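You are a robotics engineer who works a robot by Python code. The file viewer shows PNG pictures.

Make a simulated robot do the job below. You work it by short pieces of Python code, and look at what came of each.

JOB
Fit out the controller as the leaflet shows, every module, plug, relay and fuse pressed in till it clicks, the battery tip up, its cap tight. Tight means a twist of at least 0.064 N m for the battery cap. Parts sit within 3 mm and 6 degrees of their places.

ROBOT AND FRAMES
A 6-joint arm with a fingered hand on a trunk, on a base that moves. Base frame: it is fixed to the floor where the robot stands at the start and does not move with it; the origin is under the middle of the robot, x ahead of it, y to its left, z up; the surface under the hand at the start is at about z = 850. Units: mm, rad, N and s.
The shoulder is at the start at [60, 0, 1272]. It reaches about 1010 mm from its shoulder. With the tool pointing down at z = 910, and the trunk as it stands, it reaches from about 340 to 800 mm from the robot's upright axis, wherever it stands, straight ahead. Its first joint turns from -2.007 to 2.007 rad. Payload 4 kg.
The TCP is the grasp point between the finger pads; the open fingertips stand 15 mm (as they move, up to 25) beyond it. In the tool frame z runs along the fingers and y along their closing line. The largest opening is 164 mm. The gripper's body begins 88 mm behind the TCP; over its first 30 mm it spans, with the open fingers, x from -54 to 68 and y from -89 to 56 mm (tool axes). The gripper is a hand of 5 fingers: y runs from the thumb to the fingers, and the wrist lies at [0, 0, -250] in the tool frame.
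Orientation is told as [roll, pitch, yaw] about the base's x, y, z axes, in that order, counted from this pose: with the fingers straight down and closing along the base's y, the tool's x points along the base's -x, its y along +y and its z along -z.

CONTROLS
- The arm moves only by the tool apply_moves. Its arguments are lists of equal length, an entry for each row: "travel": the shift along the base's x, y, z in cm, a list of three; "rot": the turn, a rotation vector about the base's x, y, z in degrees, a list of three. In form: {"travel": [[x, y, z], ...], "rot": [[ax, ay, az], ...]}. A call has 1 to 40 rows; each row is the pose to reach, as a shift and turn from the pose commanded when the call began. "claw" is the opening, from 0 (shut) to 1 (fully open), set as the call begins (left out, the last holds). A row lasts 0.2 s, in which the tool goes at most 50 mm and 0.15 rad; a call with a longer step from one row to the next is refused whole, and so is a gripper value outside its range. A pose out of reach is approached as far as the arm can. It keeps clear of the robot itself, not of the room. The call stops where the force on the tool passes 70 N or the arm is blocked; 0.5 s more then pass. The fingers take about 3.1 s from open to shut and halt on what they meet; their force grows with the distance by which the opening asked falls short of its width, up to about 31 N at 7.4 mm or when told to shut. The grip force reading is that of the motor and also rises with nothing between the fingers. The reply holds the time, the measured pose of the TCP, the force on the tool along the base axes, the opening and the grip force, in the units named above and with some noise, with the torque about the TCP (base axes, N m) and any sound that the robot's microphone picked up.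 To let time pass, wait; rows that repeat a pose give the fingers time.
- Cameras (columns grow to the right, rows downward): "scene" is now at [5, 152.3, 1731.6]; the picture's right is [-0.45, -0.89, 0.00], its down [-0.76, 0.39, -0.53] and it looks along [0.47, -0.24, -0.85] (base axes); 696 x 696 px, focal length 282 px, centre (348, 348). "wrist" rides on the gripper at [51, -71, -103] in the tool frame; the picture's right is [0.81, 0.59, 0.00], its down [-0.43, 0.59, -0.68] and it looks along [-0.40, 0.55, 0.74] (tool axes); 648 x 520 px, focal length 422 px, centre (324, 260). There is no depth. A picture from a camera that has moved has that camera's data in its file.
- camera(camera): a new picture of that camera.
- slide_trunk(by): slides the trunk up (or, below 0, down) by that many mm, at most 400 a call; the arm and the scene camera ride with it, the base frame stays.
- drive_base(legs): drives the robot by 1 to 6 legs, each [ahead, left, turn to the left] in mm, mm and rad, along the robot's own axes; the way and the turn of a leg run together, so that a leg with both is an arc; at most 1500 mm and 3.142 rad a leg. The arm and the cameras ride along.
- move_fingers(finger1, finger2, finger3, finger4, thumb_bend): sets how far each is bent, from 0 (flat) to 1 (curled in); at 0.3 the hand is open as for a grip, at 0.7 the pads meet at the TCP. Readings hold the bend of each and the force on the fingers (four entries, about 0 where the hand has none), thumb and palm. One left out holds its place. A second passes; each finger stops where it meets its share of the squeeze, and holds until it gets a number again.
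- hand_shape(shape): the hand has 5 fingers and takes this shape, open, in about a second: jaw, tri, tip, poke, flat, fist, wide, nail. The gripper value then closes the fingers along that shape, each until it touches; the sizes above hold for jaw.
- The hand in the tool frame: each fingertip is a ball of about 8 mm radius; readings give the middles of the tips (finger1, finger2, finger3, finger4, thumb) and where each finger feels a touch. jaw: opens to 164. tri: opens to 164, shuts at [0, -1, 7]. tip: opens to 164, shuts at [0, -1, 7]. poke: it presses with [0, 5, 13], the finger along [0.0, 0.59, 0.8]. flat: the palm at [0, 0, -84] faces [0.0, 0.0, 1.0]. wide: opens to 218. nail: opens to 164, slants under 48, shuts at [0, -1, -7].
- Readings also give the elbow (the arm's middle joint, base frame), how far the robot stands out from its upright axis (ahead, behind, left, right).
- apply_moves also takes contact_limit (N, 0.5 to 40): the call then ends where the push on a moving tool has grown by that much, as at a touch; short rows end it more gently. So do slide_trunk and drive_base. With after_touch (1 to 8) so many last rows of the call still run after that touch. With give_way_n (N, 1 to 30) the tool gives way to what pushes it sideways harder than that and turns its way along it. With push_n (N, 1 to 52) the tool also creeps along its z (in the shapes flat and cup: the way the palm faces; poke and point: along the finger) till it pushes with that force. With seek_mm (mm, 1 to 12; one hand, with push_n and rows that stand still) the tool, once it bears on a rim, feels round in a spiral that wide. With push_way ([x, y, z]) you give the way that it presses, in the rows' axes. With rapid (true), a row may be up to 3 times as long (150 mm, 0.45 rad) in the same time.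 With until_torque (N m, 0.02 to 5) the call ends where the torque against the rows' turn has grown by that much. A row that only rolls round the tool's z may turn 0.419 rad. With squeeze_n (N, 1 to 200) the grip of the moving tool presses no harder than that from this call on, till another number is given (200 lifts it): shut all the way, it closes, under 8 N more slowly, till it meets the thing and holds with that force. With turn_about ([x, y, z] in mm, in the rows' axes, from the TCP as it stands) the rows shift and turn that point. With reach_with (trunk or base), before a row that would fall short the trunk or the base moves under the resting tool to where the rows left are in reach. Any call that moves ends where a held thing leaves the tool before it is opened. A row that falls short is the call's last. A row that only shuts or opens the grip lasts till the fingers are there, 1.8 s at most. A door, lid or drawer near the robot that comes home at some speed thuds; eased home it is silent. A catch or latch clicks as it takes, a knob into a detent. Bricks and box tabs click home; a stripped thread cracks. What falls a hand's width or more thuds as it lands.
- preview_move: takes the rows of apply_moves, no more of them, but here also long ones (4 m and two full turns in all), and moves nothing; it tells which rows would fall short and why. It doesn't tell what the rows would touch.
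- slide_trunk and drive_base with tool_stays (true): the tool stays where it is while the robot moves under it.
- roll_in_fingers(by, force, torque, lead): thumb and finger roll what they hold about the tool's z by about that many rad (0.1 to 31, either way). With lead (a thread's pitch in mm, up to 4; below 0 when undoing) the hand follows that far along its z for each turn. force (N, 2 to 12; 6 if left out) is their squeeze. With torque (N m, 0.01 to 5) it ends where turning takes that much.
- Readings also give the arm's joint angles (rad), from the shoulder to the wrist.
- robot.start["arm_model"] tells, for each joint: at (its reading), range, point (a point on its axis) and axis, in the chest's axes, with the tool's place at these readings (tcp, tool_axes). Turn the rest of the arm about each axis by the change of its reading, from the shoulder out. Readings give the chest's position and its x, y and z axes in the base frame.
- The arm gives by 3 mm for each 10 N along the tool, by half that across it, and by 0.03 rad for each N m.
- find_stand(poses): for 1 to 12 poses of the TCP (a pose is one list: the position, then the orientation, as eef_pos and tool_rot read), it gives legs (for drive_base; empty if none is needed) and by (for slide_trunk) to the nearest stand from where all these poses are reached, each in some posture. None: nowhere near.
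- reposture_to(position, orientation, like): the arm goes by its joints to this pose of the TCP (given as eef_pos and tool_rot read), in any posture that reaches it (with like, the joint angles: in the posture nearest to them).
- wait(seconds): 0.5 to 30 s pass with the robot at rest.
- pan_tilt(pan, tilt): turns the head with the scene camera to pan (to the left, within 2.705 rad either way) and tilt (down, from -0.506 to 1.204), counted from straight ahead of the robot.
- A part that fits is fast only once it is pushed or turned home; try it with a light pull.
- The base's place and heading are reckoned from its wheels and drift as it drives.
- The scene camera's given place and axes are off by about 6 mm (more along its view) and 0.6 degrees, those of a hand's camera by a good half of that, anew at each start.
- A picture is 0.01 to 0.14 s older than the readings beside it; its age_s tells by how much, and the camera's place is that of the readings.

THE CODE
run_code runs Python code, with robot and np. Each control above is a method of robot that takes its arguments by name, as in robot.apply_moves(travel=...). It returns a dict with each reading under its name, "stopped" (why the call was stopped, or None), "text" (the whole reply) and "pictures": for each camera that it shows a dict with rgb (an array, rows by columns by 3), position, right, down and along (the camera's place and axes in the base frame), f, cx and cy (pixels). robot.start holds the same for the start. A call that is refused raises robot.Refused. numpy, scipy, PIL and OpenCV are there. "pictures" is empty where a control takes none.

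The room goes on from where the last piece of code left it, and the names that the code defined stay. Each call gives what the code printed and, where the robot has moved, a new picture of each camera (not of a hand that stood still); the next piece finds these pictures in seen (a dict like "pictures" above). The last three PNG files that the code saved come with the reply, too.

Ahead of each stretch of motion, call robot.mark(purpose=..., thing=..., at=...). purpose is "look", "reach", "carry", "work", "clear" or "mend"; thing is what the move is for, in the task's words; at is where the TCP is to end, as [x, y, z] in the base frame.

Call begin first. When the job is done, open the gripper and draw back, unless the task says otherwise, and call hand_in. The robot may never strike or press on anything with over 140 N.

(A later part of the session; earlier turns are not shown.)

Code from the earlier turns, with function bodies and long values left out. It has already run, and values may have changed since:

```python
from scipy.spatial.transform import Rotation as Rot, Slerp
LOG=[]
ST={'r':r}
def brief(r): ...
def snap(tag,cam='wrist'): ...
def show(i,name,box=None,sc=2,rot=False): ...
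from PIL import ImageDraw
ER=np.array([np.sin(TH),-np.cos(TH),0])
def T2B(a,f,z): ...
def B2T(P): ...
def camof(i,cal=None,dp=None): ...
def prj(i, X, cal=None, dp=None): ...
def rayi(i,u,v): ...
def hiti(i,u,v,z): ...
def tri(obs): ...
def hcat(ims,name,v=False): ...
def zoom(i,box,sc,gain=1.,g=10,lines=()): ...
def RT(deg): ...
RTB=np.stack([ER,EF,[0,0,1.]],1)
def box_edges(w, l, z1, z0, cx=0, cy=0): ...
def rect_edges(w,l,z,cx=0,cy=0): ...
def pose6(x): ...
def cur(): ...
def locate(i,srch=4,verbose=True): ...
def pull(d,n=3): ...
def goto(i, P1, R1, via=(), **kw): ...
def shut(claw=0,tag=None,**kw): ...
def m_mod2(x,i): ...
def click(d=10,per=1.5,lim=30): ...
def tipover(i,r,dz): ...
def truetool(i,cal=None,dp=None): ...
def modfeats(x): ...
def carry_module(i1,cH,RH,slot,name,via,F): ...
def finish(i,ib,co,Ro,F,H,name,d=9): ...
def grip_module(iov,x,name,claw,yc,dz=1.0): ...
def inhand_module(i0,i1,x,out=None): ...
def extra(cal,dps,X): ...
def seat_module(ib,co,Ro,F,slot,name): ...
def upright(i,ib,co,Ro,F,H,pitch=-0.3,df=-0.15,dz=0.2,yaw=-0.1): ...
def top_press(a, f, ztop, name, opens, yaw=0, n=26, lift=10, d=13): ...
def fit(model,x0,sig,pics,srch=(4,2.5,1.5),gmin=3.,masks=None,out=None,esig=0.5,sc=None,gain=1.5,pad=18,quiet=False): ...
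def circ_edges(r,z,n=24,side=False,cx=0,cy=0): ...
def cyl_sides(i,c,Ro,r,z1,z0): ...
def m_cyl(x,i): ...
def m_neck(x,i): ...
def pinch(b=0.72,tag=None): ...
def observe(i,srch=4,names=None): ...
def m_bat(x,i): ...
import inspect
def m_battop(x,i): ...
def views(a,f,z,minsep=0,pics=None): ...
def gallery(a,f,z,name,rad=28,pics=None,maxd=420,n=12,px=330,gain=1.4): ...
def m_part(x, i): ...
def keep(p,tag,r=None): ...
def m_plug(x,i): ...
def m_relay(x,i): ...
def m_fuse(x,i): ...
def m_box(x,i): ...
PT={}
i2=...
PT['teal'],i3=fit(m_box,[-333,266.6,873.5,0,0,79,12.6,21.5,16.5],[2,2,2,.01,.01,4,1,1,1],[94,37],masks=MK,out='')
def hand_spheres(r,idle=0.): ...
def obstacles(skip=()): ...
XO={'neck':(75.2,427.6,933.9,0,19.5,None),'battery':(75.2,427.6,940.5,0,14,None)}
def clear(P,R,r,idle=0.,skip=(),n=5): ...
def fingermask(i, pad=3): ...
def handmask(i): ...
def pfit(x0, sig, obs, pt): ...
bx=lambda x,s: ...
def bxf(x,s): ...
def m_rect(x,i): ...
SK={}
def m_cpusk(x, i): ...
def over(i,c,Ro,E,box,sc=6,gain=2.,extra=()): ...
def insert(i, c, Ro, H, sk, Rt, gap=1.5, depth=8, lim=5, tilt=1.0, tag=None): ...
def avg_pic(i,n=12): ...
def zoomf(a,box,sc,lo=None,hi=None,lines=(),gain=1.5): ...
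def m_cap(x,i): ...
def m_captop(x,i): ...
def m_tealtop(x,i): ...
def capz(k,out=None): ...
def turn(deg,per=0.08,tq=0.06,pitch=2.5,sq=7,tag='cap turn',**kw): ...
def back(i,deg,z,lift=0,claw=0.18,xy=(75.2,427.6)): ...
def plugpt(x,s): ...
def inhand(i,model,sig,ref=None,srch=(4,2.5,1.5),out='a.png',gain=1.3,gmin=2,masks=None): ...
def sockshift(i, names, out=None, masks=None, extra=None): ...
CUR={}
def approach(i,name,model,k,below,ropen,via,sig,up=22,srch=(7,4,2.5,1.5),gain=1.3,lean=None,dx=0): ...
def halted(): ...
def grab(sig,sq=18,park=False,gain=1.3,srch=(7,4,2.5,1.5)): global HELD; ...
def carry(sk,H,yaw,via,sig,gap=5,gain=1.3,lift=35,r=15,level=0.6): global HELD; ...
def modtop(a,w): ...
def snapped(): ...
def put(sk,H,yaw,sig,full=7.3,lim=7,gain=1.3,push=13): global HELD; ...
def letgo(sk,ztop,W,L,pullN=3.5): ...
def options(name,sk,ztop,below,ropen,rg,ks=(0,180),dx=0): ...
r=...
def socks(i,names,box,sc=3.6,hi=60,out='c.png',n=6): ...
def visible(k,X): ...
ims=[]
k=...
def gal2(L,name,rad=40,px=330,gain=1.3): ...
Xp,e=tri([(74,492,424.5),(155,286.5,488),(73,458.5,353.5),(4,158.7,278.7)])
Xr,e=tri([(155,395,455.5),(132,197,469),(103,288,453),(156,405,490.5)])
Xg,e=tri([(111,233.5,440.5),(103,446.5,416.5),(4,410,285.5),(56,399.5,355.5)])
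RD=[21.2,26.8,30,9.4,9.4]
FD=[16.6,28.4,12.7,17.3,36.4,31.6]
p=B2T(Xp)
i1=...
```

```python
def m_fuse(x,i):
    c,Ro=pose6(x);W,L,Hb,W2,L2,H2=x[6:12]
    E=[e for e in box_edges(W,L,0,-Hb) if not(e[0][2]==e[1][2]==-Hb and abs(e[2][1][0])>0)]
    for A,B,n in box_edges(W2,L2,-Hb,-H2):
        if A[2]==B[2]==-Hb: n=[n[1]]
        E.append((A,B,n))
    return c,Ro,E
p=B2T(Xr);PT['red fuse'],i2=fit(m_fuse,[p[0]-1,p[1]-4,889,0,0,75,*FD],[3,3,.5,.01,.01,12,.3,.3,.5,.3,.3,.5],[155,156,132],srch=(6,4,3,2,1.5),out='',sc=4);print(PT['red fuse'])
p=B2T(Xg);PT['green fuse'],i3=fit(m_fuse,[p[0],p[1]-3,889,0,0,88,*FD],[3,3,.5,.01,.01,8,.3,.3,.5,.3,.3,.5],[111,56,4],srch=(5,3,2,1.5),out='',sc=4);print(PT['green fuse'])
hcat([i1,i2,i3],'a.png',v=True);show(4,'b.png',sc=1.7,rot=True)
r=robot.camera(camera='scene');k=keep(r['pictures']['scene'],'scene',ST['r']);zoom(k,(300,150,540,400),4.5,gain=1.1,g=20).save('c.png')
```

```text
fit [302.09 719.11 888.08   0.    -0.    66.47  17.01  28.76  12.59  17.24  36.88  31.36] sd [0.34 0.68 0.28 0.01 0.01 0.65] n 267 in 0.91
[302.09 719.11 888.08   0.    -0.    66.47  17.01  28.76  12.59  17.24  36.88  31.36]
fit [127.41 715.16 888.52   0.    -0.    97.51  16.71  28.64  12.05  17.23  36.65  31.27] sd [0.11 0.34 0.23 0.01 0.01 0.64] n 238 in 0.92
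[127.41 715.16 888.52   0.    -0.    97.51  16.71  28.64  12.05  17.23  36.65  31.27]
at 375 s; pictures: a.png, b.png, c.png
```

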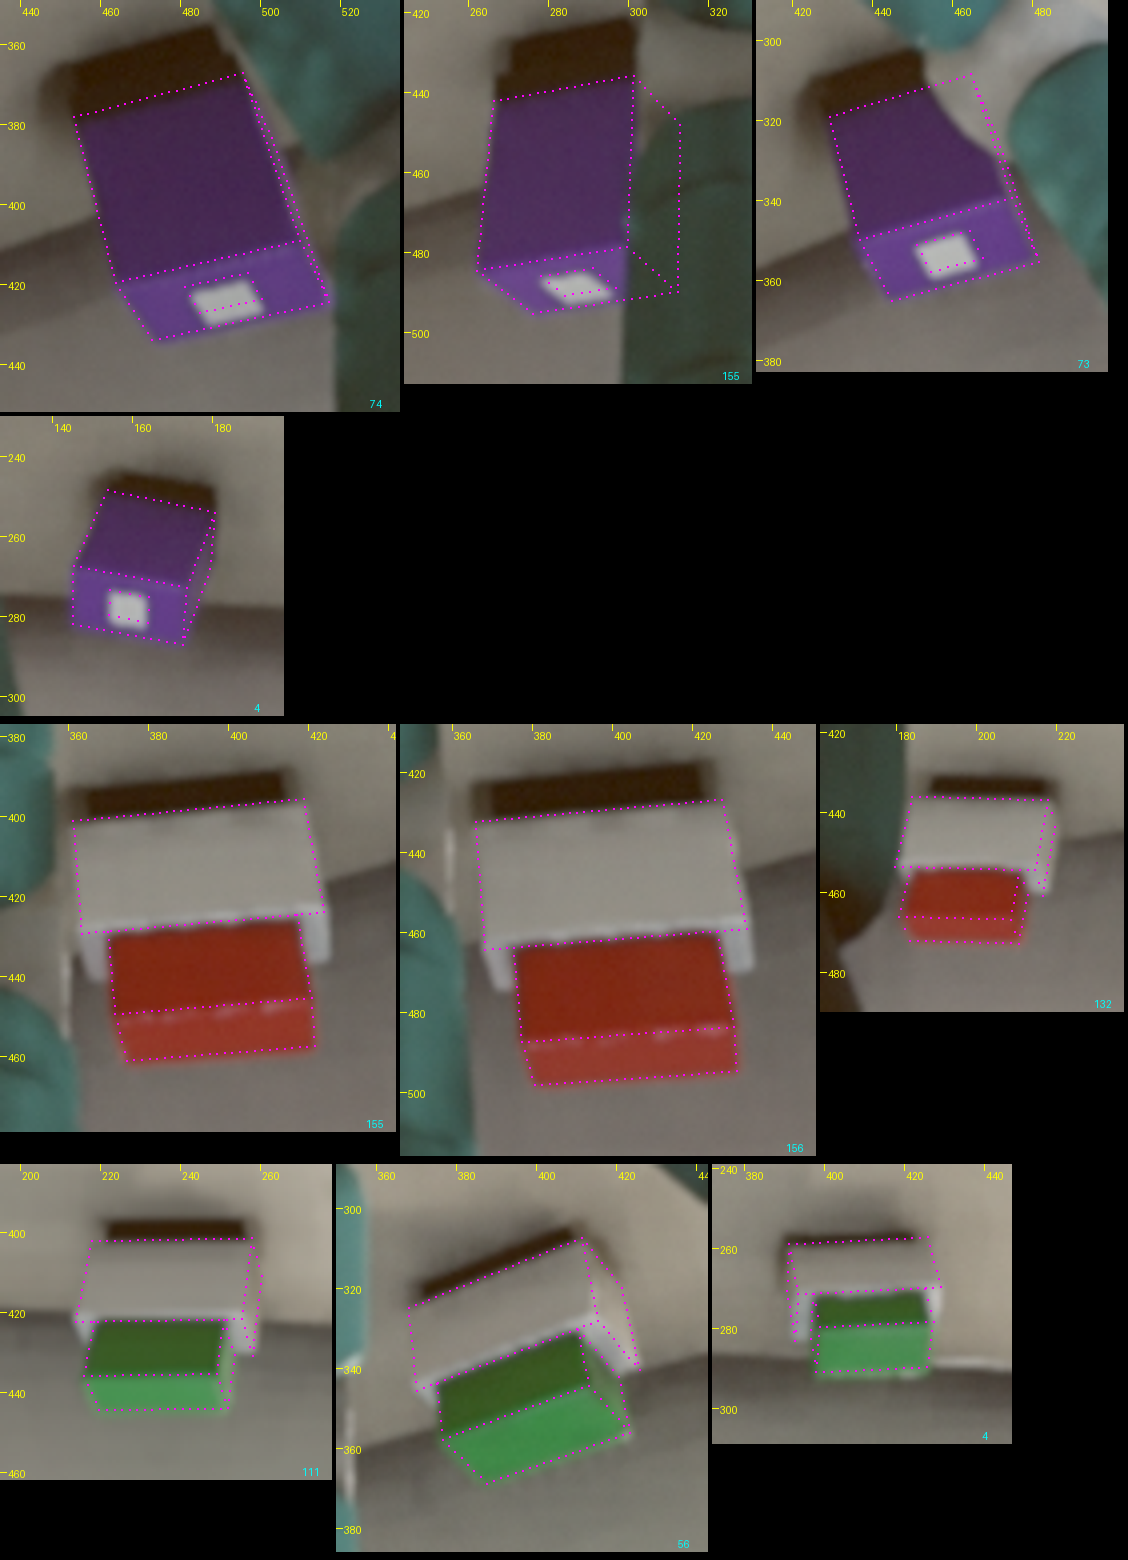

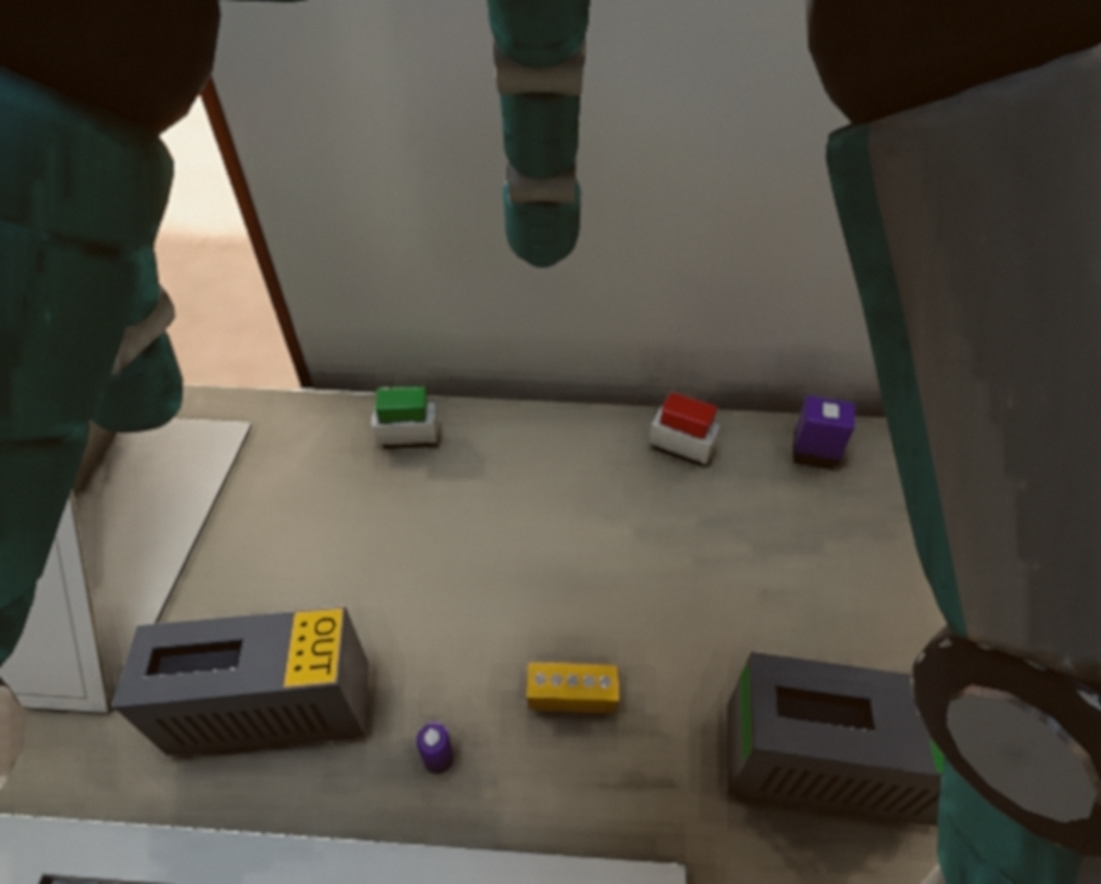

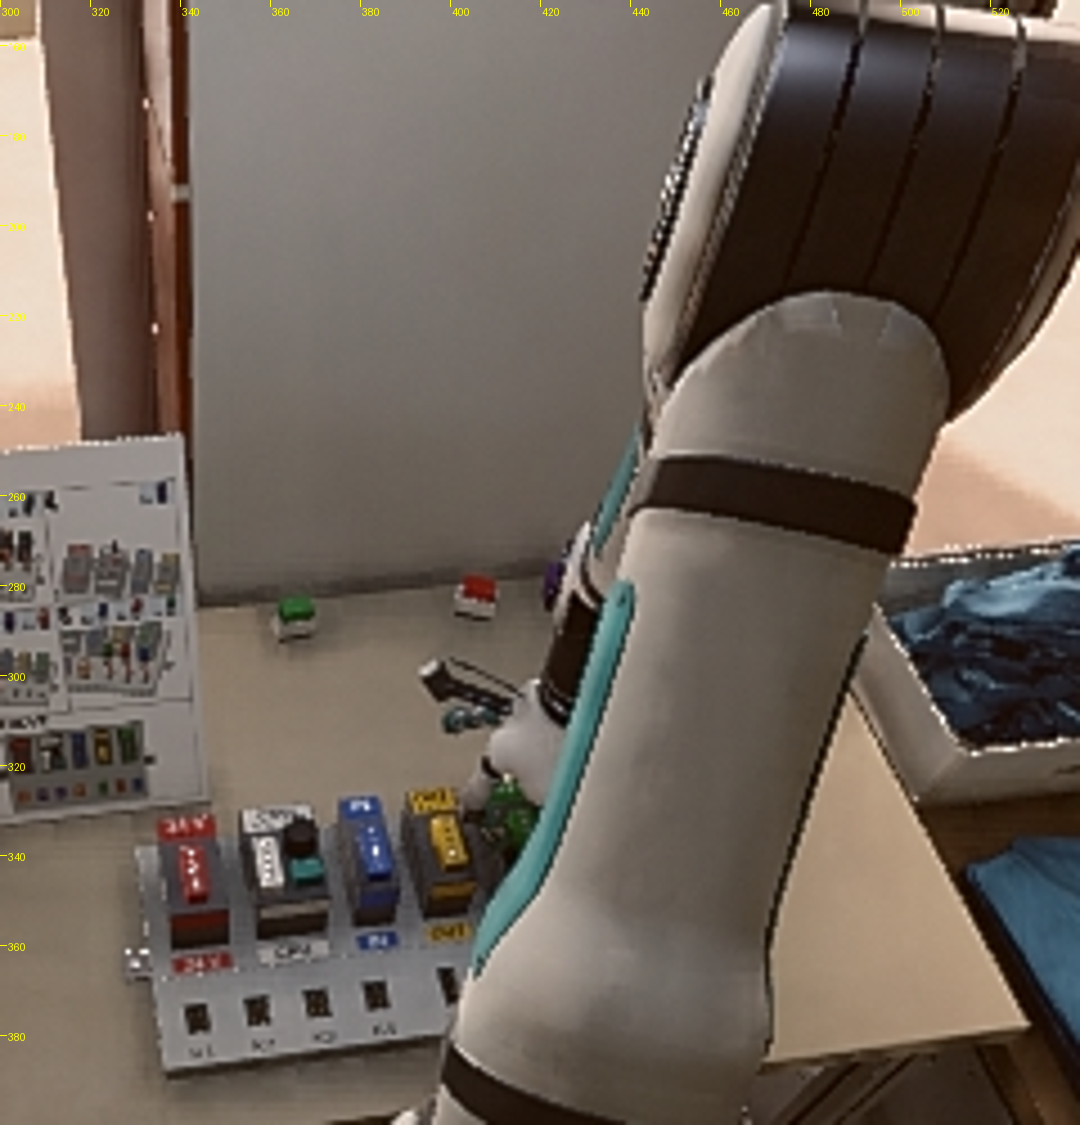

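```python
hcat([hcat([zoom(4,(420,260,560,500),2.6,gain=1.5,g=20),zoom(132,(400,390,540,520),4,gain=1.5,g=20),zoom(111,(310,380,450,520),4,gain=1.3,g=20)],None),hcat([zoom(56,(380,220,648,520),2,gain=1.5,g=20),zoom(98,(150,400,300,520),4,gain=1.5,g=20)],None)],'a.png',v=True)
print([B2T(hiti(*q,850.3)) for q in ((4,464.5,291.8),(4,190,278.5),(155,470,404),(155,190,485),(111,280,423),(132,300,436))])
```

```text
[array([ 50.14, 761.5 , 850.3 ]), array([368.91, 759.39, 850.3 ]), array([261.53, 759.29, 850.3 ]), array([528.08, 755.55, 850.3 ]), array([ 89.28, 757.49, 850.3 ]), array([201.71, 760.14, 850.3 ])]
at 375 s; pictures: a.png
```

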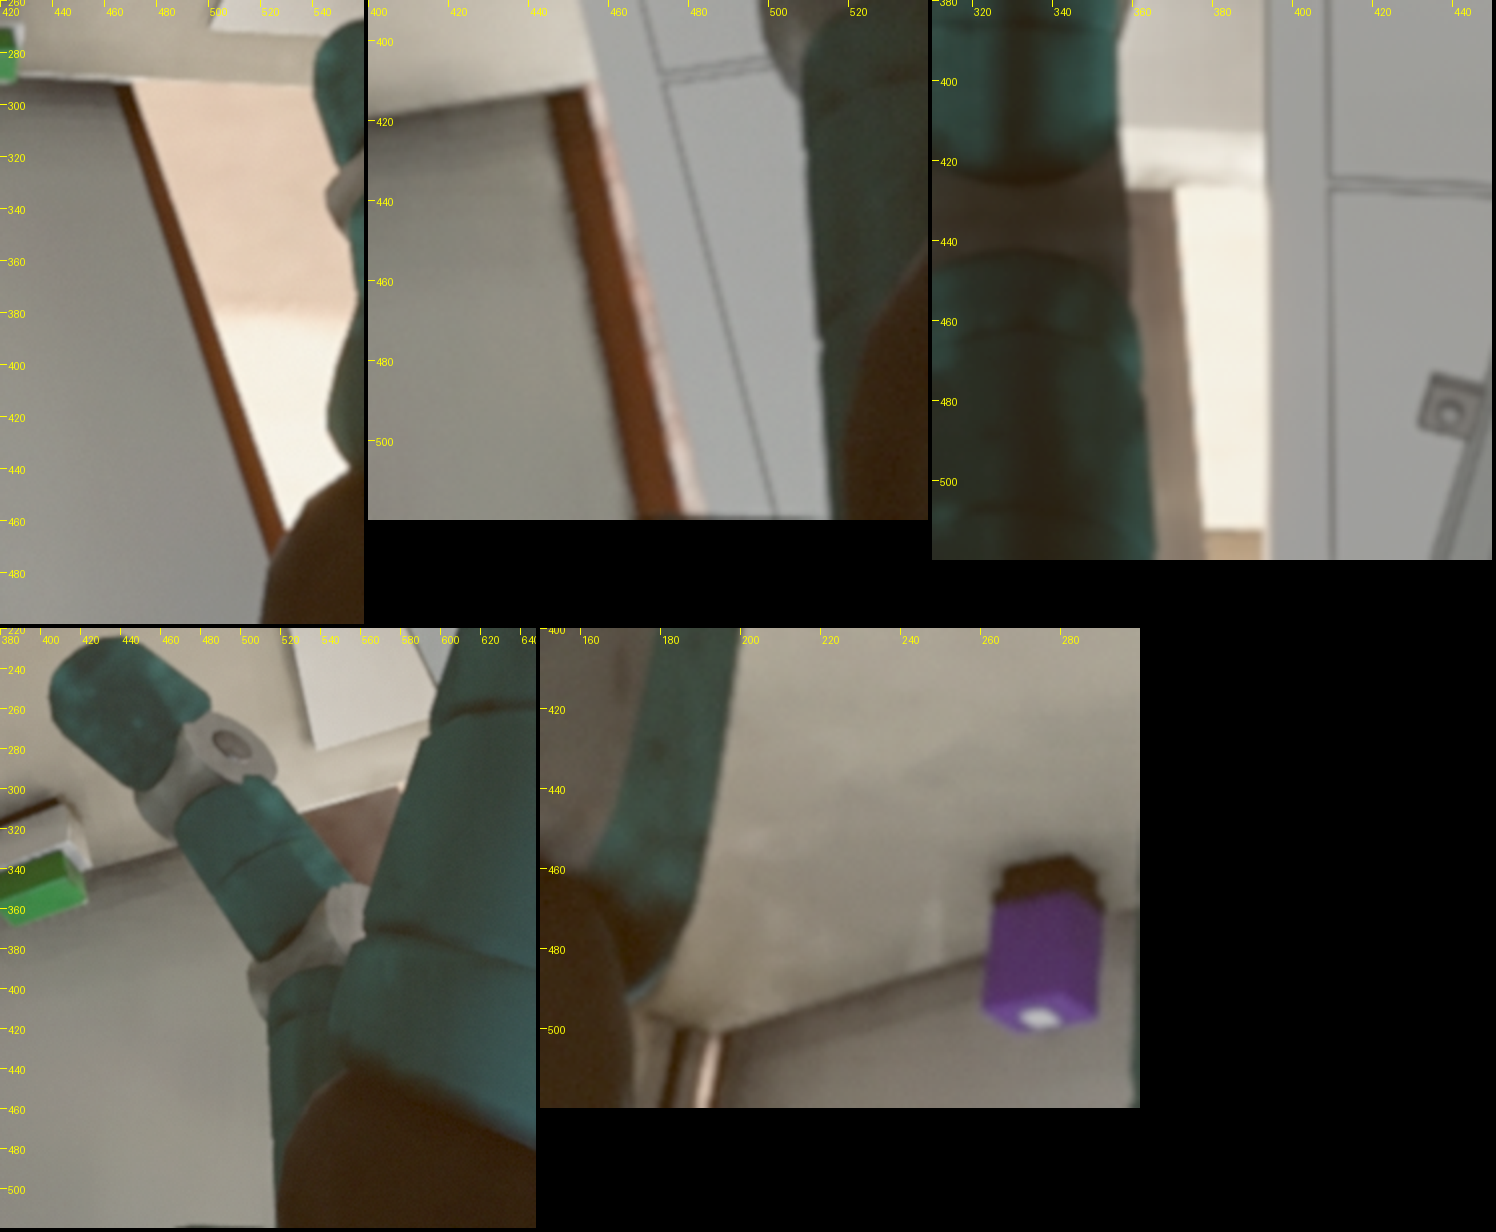

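```python
def vline(obs):
    A=[];b=[]
    for i,u,v in obs:
        o,d=rayi(i,u,v);o=B2T(o);d=B2T(d);n=np.array([-d[1],d[0]]);n/=np.linalg.norm(n);A.append(n);b.append(n@o[:2])
    A=np.array(A);b=np.array(b);x=np.linalg.lstsq(A,b,rcond=None)[0];return x,A@x-b
print(vline([(4,464.5,293),(4,522,470),(132,444.5,414),(132,467,518)]),[B2T(camof(k)[0]) for k in (4,132)])
print(robot.start['arm_model'])
def rows_to(P1,R1):
    Pc,Rc=cur();return dict(travel=[((P1-Pc)/10).tolist()],rot=[np.degrees(Rot.from_matrix(R1@Rc.T).as_rotvec()).tolist()])
for n in ('purple2','red fuse','green fuse'):
    x=PT[n];Rg=RT(x[5]-180)
    for lean in (0,10):
        R1=Rot.from_rotvec(ER*np.radians(lean)).as_matrix()@Rg
        r=robot.preview_move(**rows_to(T2B(x[0],x[1],x[2]),R1));print(n,lean,r['text'][:400])
```

```text
(array([ 40.99, 780.98]), array([-0.63,  0.63,  0.14, -0.15])) [array([ 237.56,  409.53, 1190.79]), array([  13.74,  324.16, 1055.74])]
{'at': [0.87877, 0.28903, 0.0, 2.05949, -0.00017, 0.79308, -2.4494], 'range': [[-1.95477, 1.95477], [-0.31416, 2.70526], [0.0, 0.0], [0.03491, 2.56563], [-2.86234, 2.86234], [-1.41372, 1.41372], [-3.00197, 3.00197]], 'point': [[59.2, 0.4, -99.6], [59.2, 0.5, 0.4], [78.3, -22.7, 101.8], [147.0, -105.6, 327.5], [223.3, -197.6, 264.6], [348.4, -348.5, 71.8], [348.4, -348.5, 1.8]], 'axis': [[0.0007, -0.0004, -1.0], [0.7699, 0.6382, 0.0003], [0.0, 0.0, 0.0], [0.7699, 0.6382, 0.0003], [0.4551, -0.5488, -0.7012], [0.7698, 0.6382, 0.0002], [0.0006, -0.0004, -1.0]], 'slides': [False, False, False, False, False, False, False], 'tcp': [348.5, -348.6, -178.2], 'tool_axes': [[-1.0, 0.0, -0.0006], [0.0, 1.0, -0.0004], [0.0006, -0.0004, -1.0]]}
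purple2 0 would fall short: row 1 (row 1: the arm is stretched; short by 40.0 mm and 0.157 rad; no clear posture reaches the last pose from here; it does with the base 71.0 mm ahead and -71.0 to the left; it does with the tool turned by [-0.279, -0.436, 0.0] rad about the base axes; with reach_with the robot looks for a place from which the rows are in reach)
fingertips at the last pose, as now bent (base f
purple2 10 every row is in reach
fingertips at the last pose, as now bent (base frame): [[576.0, -491.0, 896.0], [571.0, -598.0, 890.0], [558.0, -618.0, 889.0], [465.0, -669.0, 887.0], [533.0, -588.0, 883.0]]
red fuse 0 would fall short: row 1 (row 1: the arm is stretched; short by 11.0 mm and 0.035 rad; the last pose is in reach with the trunk moved by -100.0 mm; with reach_with the robot looks for a place from which the rows are in reach)
fingertips at the last pose, as now bent (base frame): [[625.0, -422.0, 895.0], [599.0, -525.0, 883.0], [582.0, -543.0, 883.0], [481.0, -576.0, 894.0], [563.0, -508.0, 883.0]]
red fuse 10 every row is in reach
fingertips at the last pose, as now bent (base frame): [[624.0, -422.0, 897.0], [599.0, -525.0, 887.0], [583.0, -543.0, 885.0], [482.0, -576.0, 881.0], [564.0, -508.0, 880.0]]
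green fuse 0 every row is in reach
fingertips at the last pose, as now bent (base frame): [[620.0, -247.0, 895.0], [651.0, -348.0, 884.0], [646.0, -371.0, 884.0], [577.0, -452.0, 894.0], [611.0, -352.0, 884.0]]
green fuse 10 every row is in reach
fingertips at the last pose, as now bent (base frame): [[620.0, -246.0, 887.0], [652.0, -348.0, 887.0], [647.0, -372.0, 887.0], [576.0, -452.0, 890.0], [613.0, -352.0, 880.0]]
at 375 s; pictures: scene, wrist
```

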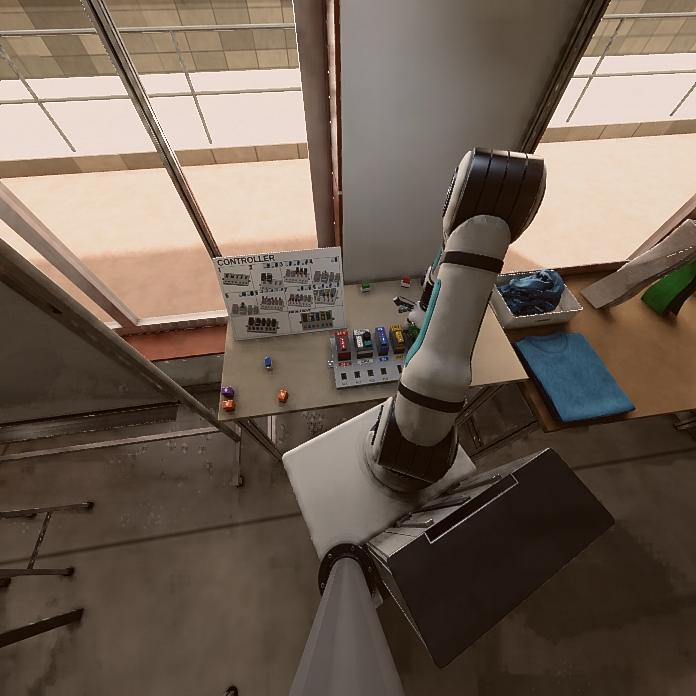

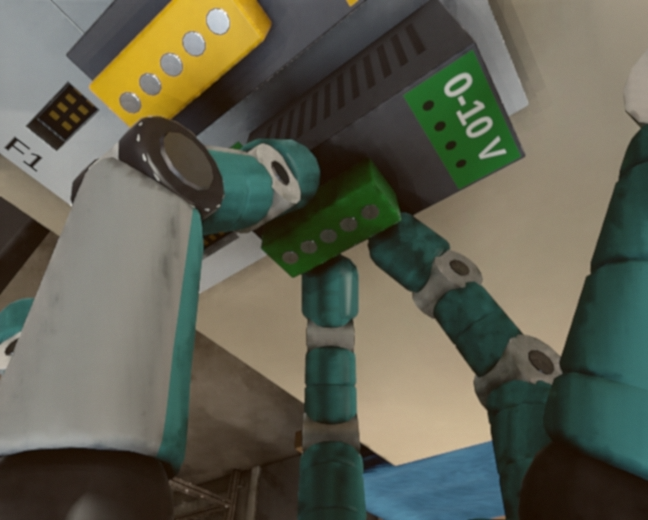

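```python
def m_relay(x,i):
    c,Ro=pose6(x);W,L,Hb,mw,ml=x[6:11];hm=x[11] if len(x)>11 else 1.0
    return c,Ro,box_edges(W,L,0,-Hb)+rect_edges(mw,ml,hm)
RD=[21.2,26.9,28,9.2,9.2,1.0];SR=[2,2,.5,.01,.01,3,.4,.4,.7,.4,.4,.4];ims=[]
for n,pics in (('orange1',[94,97,137]),('purple1',[94,137,95]),('orange3',[37,39,148])):
    PT[n],im=fit(m_relay,[*PT[n][:6],*RD],SR,pics,srch=(5,3,2,1.5),out='',sc=2.2,pad=12);ims.append(im);print(n,PT[n])
hcat(ims,'a.png',v=True)
_hs=hand_spheres;MODE={'jaw':True}
def hand_spheres(r,idle=0.):
    if not MODE['jaw']: return _hs(r,idle)
    S=[];r14=max(r,idle)
    for az,k,z0,rr in((-90,33,6.6,r),(54,30,6.9,r),(126,30,6.9,r),(-18,30,6.9,r14),(198,30,6.9,r14)):
        u=np.array([np.cos(np.radians(az)),np.sin(np.radians(az)),0]);Z=np.array([0,0,1.])
        ch=[(rr,z0,8.5),(rr+8.5,z0-8.5,9),(rr+17,-12,9.5),(rr+k,-39,10.5),(rr+k-3,-60,11),(45,-90,12)]
        for (r0,za,ra),(r1,zb,rb) in zip(ch[:-1],ch[1:]):
            for t in np.linspace(0,1,5): S.append([*(u*(r0+(r1-r0)*t)+Z*(za+(zb-za)*t)),ra+(rb-ra)*t,az])
    return np.array(S)
XO['wall']=(400,776+200,3000,0,720,400)
for n,a in (('K1',0),('K2',0),('K3',0),('K4',0),('F1',0),('F2',0),('F3',0)):
    top=905 if n[0]=='K' else 903.3;P=T2B(SK[n][0],SK[n][1],top-5+6.8)+RT(0)[:,1]*1.2
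    print(n,'closed',clear(P,RT(0),17,21,n=2),'open',clear(P,RT(0),24.5,n=3));XO['t'+n]=(SK[n][0],SK[n][1],top,0,21.2 if n[0]=='K' else 17,27 if n[0]=='K' else 28.5)
for n in list(XO):
    if n[0]=='t' and n[1] in 'KF': XO.pop(n)
for n,k,lean in (('orange1',180,0),('purple1',180,0),('orange3',0,0),('blue fuse',0,0),('purple2',180,13),('red fuse',180,13),('green fuse',180,13)):
    x=PT[n];Rg=RT(x[5]-k);Rg=Rg@Rot.from_euler('x',-lean,degrees=True).as_matrix();P=T2B(x[0],x[1],x[2]-5-lean*.3)-Rg[:,2]*6.8+Rg[:,1]*1.2
    print(n,(Rg[:,2]@RTB).round(2),clear(P,Rg,26,n=4))
```

```text
fit [-396.9   267.57  891.69    0.      0.     89.5    20.35   27.3    29.51   10.1     8.13    0.07] sd [0.02 0.02 0.04 0.01 0.01 0.12] n 457 in 0.95
orange1 [-396.9   267.57  891.69    0.      0.     89.5    20.35   27.3    29.51   10.1     8.13    0.07]
fit [-403.81  315.9   892.05   -0.      0.     85.3    21.24   27.05   29.78    9.85   10.01    1.54] sd [0.03 0.03 0.07 0.01 0.01 0.17] n 356 in 0.90
purple1 [-403.81  315.9   892.05   -0.      0.     85.3    21.24   27.05   29.78    9.85   10.01    1.54]
fit [-224.53  275.27  891.39    0.     -0.    -23.25   20.74   26.8    28.11   10.13    9.09    1.1 ] sd [0.07 0.05 0.07 0.01 0.01 0.28] n 338 in 0.89
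orange3 [-224.53  275.27  891.39    0.     -0.    -23.25   20.74   26.8    28.11   10.13    9.09    1.1 ]
K1 closed [(7.3, '24V', 198), (8.8, 'red plug seated', 198)] open [(4.2, '24V', 198), (5.6, 'red plug seated', 198), (19.5, 'plate', 54)]
K2 closed [(4.4, 'tK1', 126), (7.4, 'CPU', 198)] open [(1.1, 'tK1', 126), (4.3, 'CPU', 198), (5.4, 'white', 198)]
K3 closed [(4.4, 'tK2', 126), (7.6, 'CPU', 198)] open [(1.0, 'tK2', 126), (4.5, 'CPU', 198), (7.9, 'teal', 198)]
K4 closed [(4.3, 'tK3', 126), (7.8, 'IN', 198)] open [(0.9, 'tK3', 126), (4.6, 'IN', 198), (5.5, 'blue plug seated', 198)]
F1 closed [(7.0, 'OUT', 198), (8.8, 'yellow plug seated', 198)] open [(4.2, 'OUT', 198), (5.5, 'yellow plug seated', 198), (10.1, 'tK4', 126)]
F2 closed [(2.7, 'tF1', 126), (7.2, '010', 198)] open [(-0.7, 'tF1', 126), (4.3, '010', 198), (6.6, 'green plug seated', 198)]
F3 closed [(2.7, 'tF2', 126), (8.3, '010', 198)] open [(-0.7, 'tF2', 126), (5.8, '010', 198), (15.4, 'green plug seated', 198)]
orange1 [ 0.  0. -1.] [(0.5, 'purple1', 54), (2.6, 'orange1', -18), (27.6, 'table', 54), (102.9, 'orange3', 198)]
purple1 [ 0.  0. -1.] [(-2.7, 'orange1', -90), (2.7, 'purple1', -18), (27.9, 'table', 54), (92.4, 'blue fuse', 126)]
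orange3 [ 0.  0. -1.] [(2.8, 'orange3', 198), (27.3, 'table', 54), (67.8, 'blue fuse', 126), (100.2, 'orange1', 54)]
blue fuse [ 0.  0. -1.] [(-2.0, 'blue fuse', -18), (24.7, 'table', 54), (66.8, 'orange3', -18), (83.8, 'purple1', 54)]
purple2 [ 0.05  0.22 -0.97] [(2.7, 'purple2', 54), (6.5, 'wall', 54), (12.5, 'red fuse', -18), (18.2, 'table', -90)]
red fuse [ 0.09  0.21 -0.97] [(-2.2, 'red fuse', 198), (1.2, 'wall', 54), (14.8, 'table', -90), (28.8, 'purple2', 126)]
green fuse [-0.03  0.22 -0.97] [(-2.1, 'green fuse', -18), (11.3, 'wall', 126), (15.2, 'table', -90), (95.2, 'red fuse', 198)]
at 375 s; pictures: a.png
```

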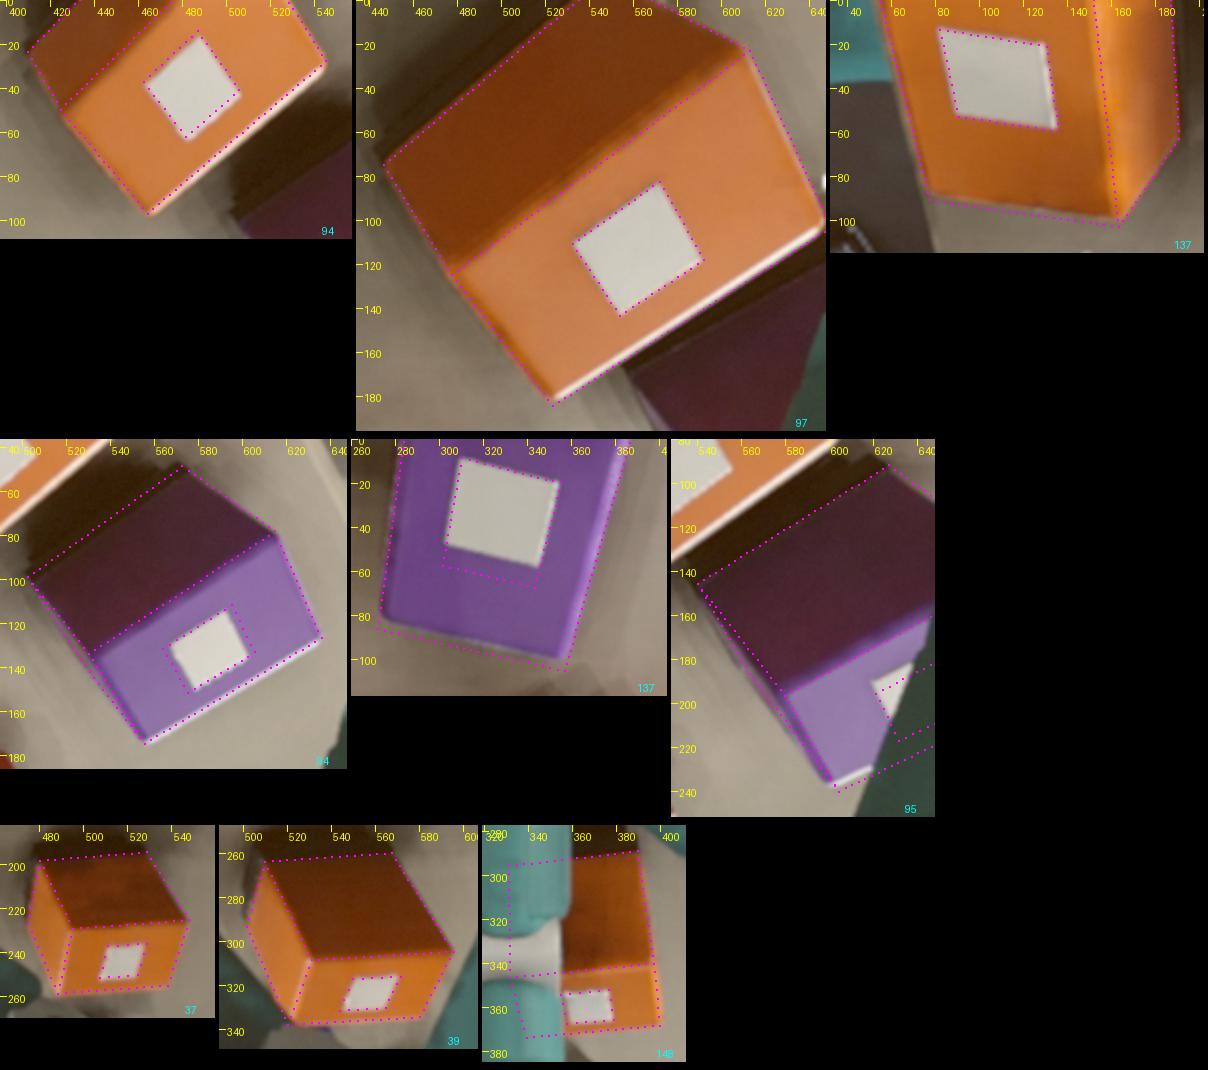

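```python
RD=[20.8,27.0,28.6,9.9,8.3,0.9];HR=41.2
for n in ('orange1','purple1','orange3','purple2'): PT[n]=np.array([*PT[n][:2],891.5,0,0,PT[n][5],*RD])
SRT=[2,2,.2,.01,.01,3,.2,.2,.4,.2,.2,.3];SR=[1.5,1.5,.3,.8,.8,1.5,.1,.15,.3,.1,.1,.1]
P,R=truetool(166)
robot.mark(purpose='reach',thing='orange relay',at=list(T2B(-397,269,893)))
i=goto(166,T2B(215,385,990),RT(-174),via=[(P+[0,0,25],R)],tag='off green',quiet=True)
r=robot.hand_shape(shape='jaw');ST['r']=r;brief(r)
i=snap('jaw');locate(i)
src=inspect.getsource(approach).replace("thing=name","thing=TN.get(name,name)");TN={'orange1':'orange relay','orange3':'orange relay','purple1':'purple relay','purple2':'purple relay'};exec(src)
for f_ in (carry,put): exec(inspect.getsource(f_).replace("thing=CUR['name']","thing=TN.get(CUR['name'],CUR['name'])"))
exec(inspect.getsource(letgo).replace("thing=n","thing=TN.get(n,n)"))
i=approach(i,'orange1',m_relay,180,5.5,25.2,[(T2B(-100,320,992),RT(-130)),(T2B(-370,274,975),RT(-94))],SRT,srch=(7,4,3,2,1.5))
```

```text
pic 168 off green
t: 376.6 | eef_pos: [289.6, -330.1, 991.1] | tool_rot: [0.003, 0.002, 2.906] | contact_force: [-0.4, 0.1, -0.4] | ft_torque: [-0.02, 0.0, -0.01] | grip_width: 154.2 | grasp_force: 0.2 | bend: [0.3, 0.31, 0.31, 0.29, 0.33] | finger forces: [0.1, 0.0, 0.0, 0.0, 0.1, 0.0] | fingertips: [[85.9, -27.5, 6.1], [52.2, 70.7, 6.8], [-52.2, 71.5, 7.4], [-85.9, -28.4, 6.1], [-0.1, -89.1, 7.2]]
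pic 169 jaw
located 169 marks 5 plate 5 med 0.45 max 8.01 [0.11 0.01 0.08] [ 0.82 -0.37  0.97]
Traceback (most recent call last):
  File "code170", line 11, in <module>
    exec(inspect.getsource(letgo).replace("thing=n","thing=TN.get(n,n)"))
         ~~~~~~~~~~~~~~~~~^^^^^^^
OSError: could not get source code
at 377 s; pictures: scene, wrist
```

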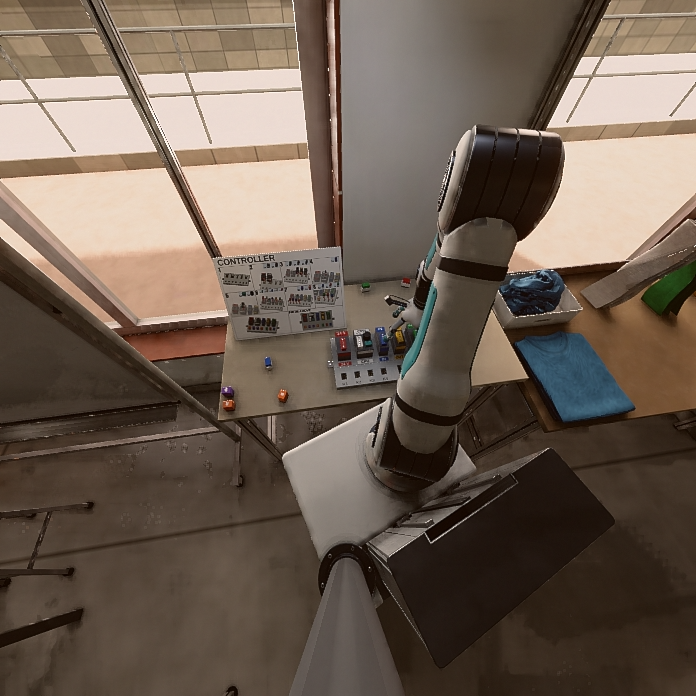

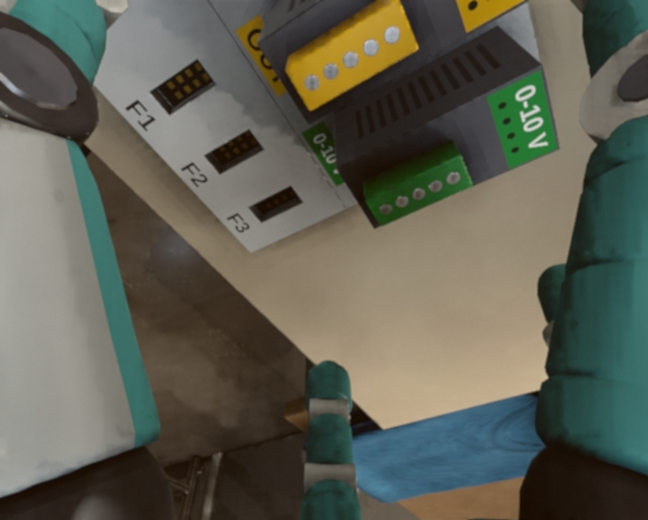

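```python
def letgo(sk,ztop,W,L,pullN=4.0,ropen=None):
    Fz=ST['r']['contact_force'][2];r=pull(0.46*(max(Fz,0)+pullN))
    ok=r['mean force'][2]<-1.5;print('HOLDS' if ok else 'CHECK',r['mean force'])
    if not ok: return None
    n=CUR['name'];robot.mark(purpose='clear',thing=TN.get(n,n),at=list(np.array(r['eef_pos'])+[0,0,30]))
    i=shut(2*((ropen or CUR['ropen'])-8)/164,tag=n+' released');locate(i)
    x=PT.pop(n);XO[n+' seated']=(sk[0],sk[1],ztop,0,W,L)
    xx=fit(CUR['model'],[sk[0],sk[1],ztop,0,0,-.2,*x[6:]],[.2,.2,1.5,1,1,1]+[.01]*(len(x)-6),[i],srch=(5,3,1.5),gmin=2,out='c.png',gain=1.3,quiet=True);print('seated',xx[:6]);return i
i=approach(169,'orange1',m_relay,180,5.5,25.2,[(T2B(-100,320,992),RT(-130)),(T2B(-370,274,975),RT(-94))],SRT,srch=(7,4,3,2,1.5))
```

```text
clear [(1.1, 'purple1', 54), (2.0, 'orange1', 198), (26.9, 'table', 54), (103.2, 'orange3', 198), (110.6, 'blue fuse', 126)]
t: 381.5 | eef_pos: [384.0, 285.8, 915.6] | tool_rot: [-0.004, 0.002, -1.919] | contact_force: [0.1, 0.3, 0.4] | ft_torque: [-0.01, 0.0, 0.0] | grip_width: 34.6 | grasp_force: 0.1 | bend: [0.62, 0.62, 0.62, 0.62, 0.62] | finger forces: [0.1, 0.0, 0.0, 0.0, 0.1, 0.0] | fingertips: [[23.4, -8.4, 7.0], [13.7, 20.3, 6.0], [-15.6, 21.2, 6.3], [-24.6, -8.6, 4.8], [0.6, -24.9, 6.6]] | joints allow a turn about the tool's z of: [1.92, -4.014]
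pic 170 over orange1
located 170 marks 4 plate 0 med 0.17 max 0.27 [ 0.66 -0.68  0.16] [ 0.87 -0.53 -0.23]
[-396.9   267.57  891.5     0.      0.     89.5 ] 
 [-396.64  267.34  891.46   -0.      0.     88.53] [20.56 27.07 28.5   9.79  8.33  1.29]
at 382 s; pictures: scene, wrist, a.png
```

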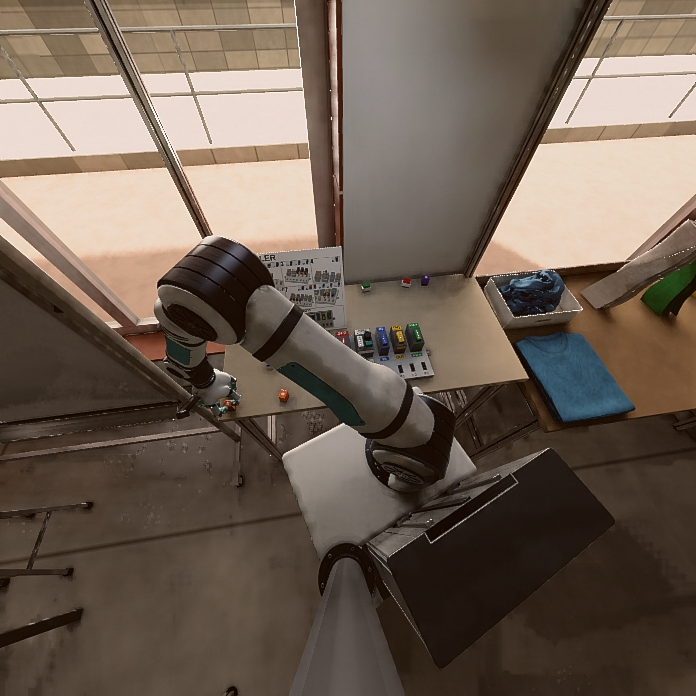

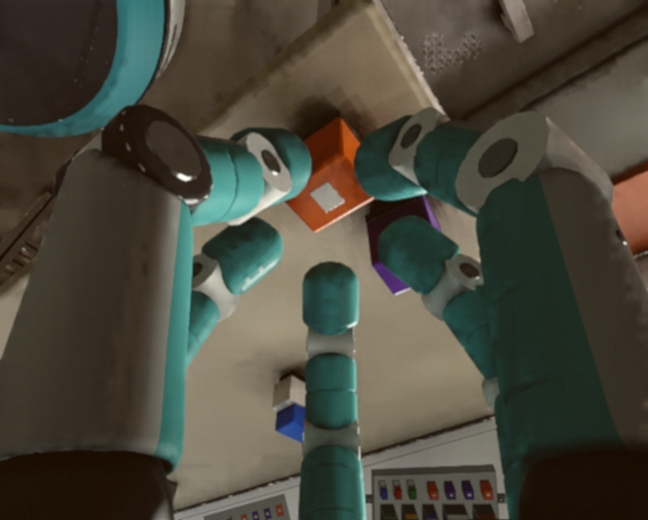

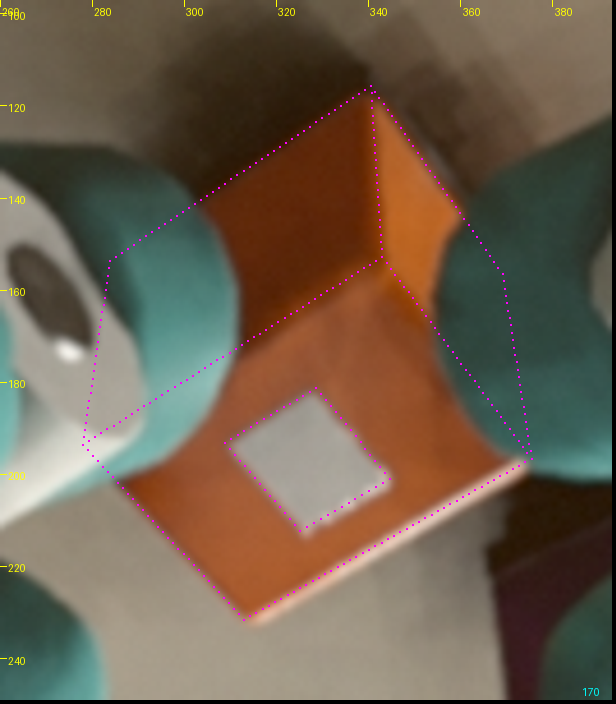

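```python
CUR['x'][5]=89.0
i=grab(SR,sq=20,srch=(7,4,3,2,1.5,1.5))
if i: i=carry(SK['K1'],HR,0,[(T2B(-370,268,958),RT(-85)),(T2B(-225,300,968),RT(-50)),(T2B(-60,318,962),RT(-6))],SR,level=0,lift=48,r=17)
if i: socks(i,('K1','K2'),(270,60,420,240),sc=4.3,hi=150)
```

```text
pic 171 orange1 down
t: 384.6 | eef_pos: [385.1, 286.0, 891.3] | tool_rot: [0.003, 0.001, -1.92] | contact_force: [0.5, 0.1, 0.4] | mean force: [0.27, 0.01, 0.31] | ft_torque: [0.0, -0.01, 0.0] | grip_width: 23.1 | grasp_force: 20.3 | bend: [0.65, 0.67, 0.67, 0.65, 0.65] | finger forces: [18.4, 13.9, 14.5, 18.0, 17.6, 0.0] | fingertips: [[18.4, -5.5, 5.7], [7.9, 14.7, 4.8], [-8.0, 16.0, 4.2], [-18.6, -5.3, 6.0], [-0.3, -16.9, 5.8]] | touch: [[14.6, -5.0, 5.7], [8.2, 10.2, 4.8], [-8.4, 10.0, 5.3], [-14.4, -5.4, 5.6], [0.4, -11.8, 5.2]] | joints allow a turn about the tool's z of: [1.92, -4.014]
pic 172 orange1 held
stood [-397.65  267.03  891.46   -0.      0.     89.85] 
held  [-396.85  266.95  891.63   -0.56   -0.74   88.63] in tool [-0.   -1.38 -1.36]
clear seated [(9.4, '24V', -18), (16.7, 'plate', -18), (17.5, 'red plug seated', -18), (27.6, 'CPU', 54)]
t: 392.7 | eef_pos: [307.9, -88.8, 917.1] | tool_rot: [0.007, 0.002, 2.814] | contact_force: [-0.6, -0.4, 0.0] | ft_torque: [-0.01, -0.03, 0.02] | grip_width: 23.4 | grasp_force: 20.5 | bend: [0.64, 0.66, 0.66, 0.64, 0.64] | finger forces: [20.6, 14.6, 15.1, 20.1, 22.6, 0.0] | fingertips: [[19.8, -5.1, 6.3], [9.9, 14.1, 5.4], [-10.2, 14.1, 4.9], [-19.9, -7.8, 6.1], [-0.7, -18.3, 5.8]] | touch: [[14.3, -5.5, 5.5], [10.5, 8.9, 4.9], [-10.0, 8.9, 5.8], [-13.4, -7.0, 6.0], [-0.3, -13.6, 5.7]] | joints allow a turn about the tool's z of: [1.222, -4.887]
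pic 173 orange1 over
located 173 marks 9 plate 9 med 0.25 max 0.77 [-0.74 -0.3  -0.43] [-0.21 -0.06  0.6 ]
rigid [-18.34 320.83 919.14  -0.41  -0.94  -0.1 ] 
fit   [-20.03 320.85 919.24  -0.52  -1.58  -1.59]
foot [-18.9  320.45 878.06] socket [-19.31 320.01 871.69]
at 393 s; pictures: scene, wrist, a.png, b.png, c.png
```

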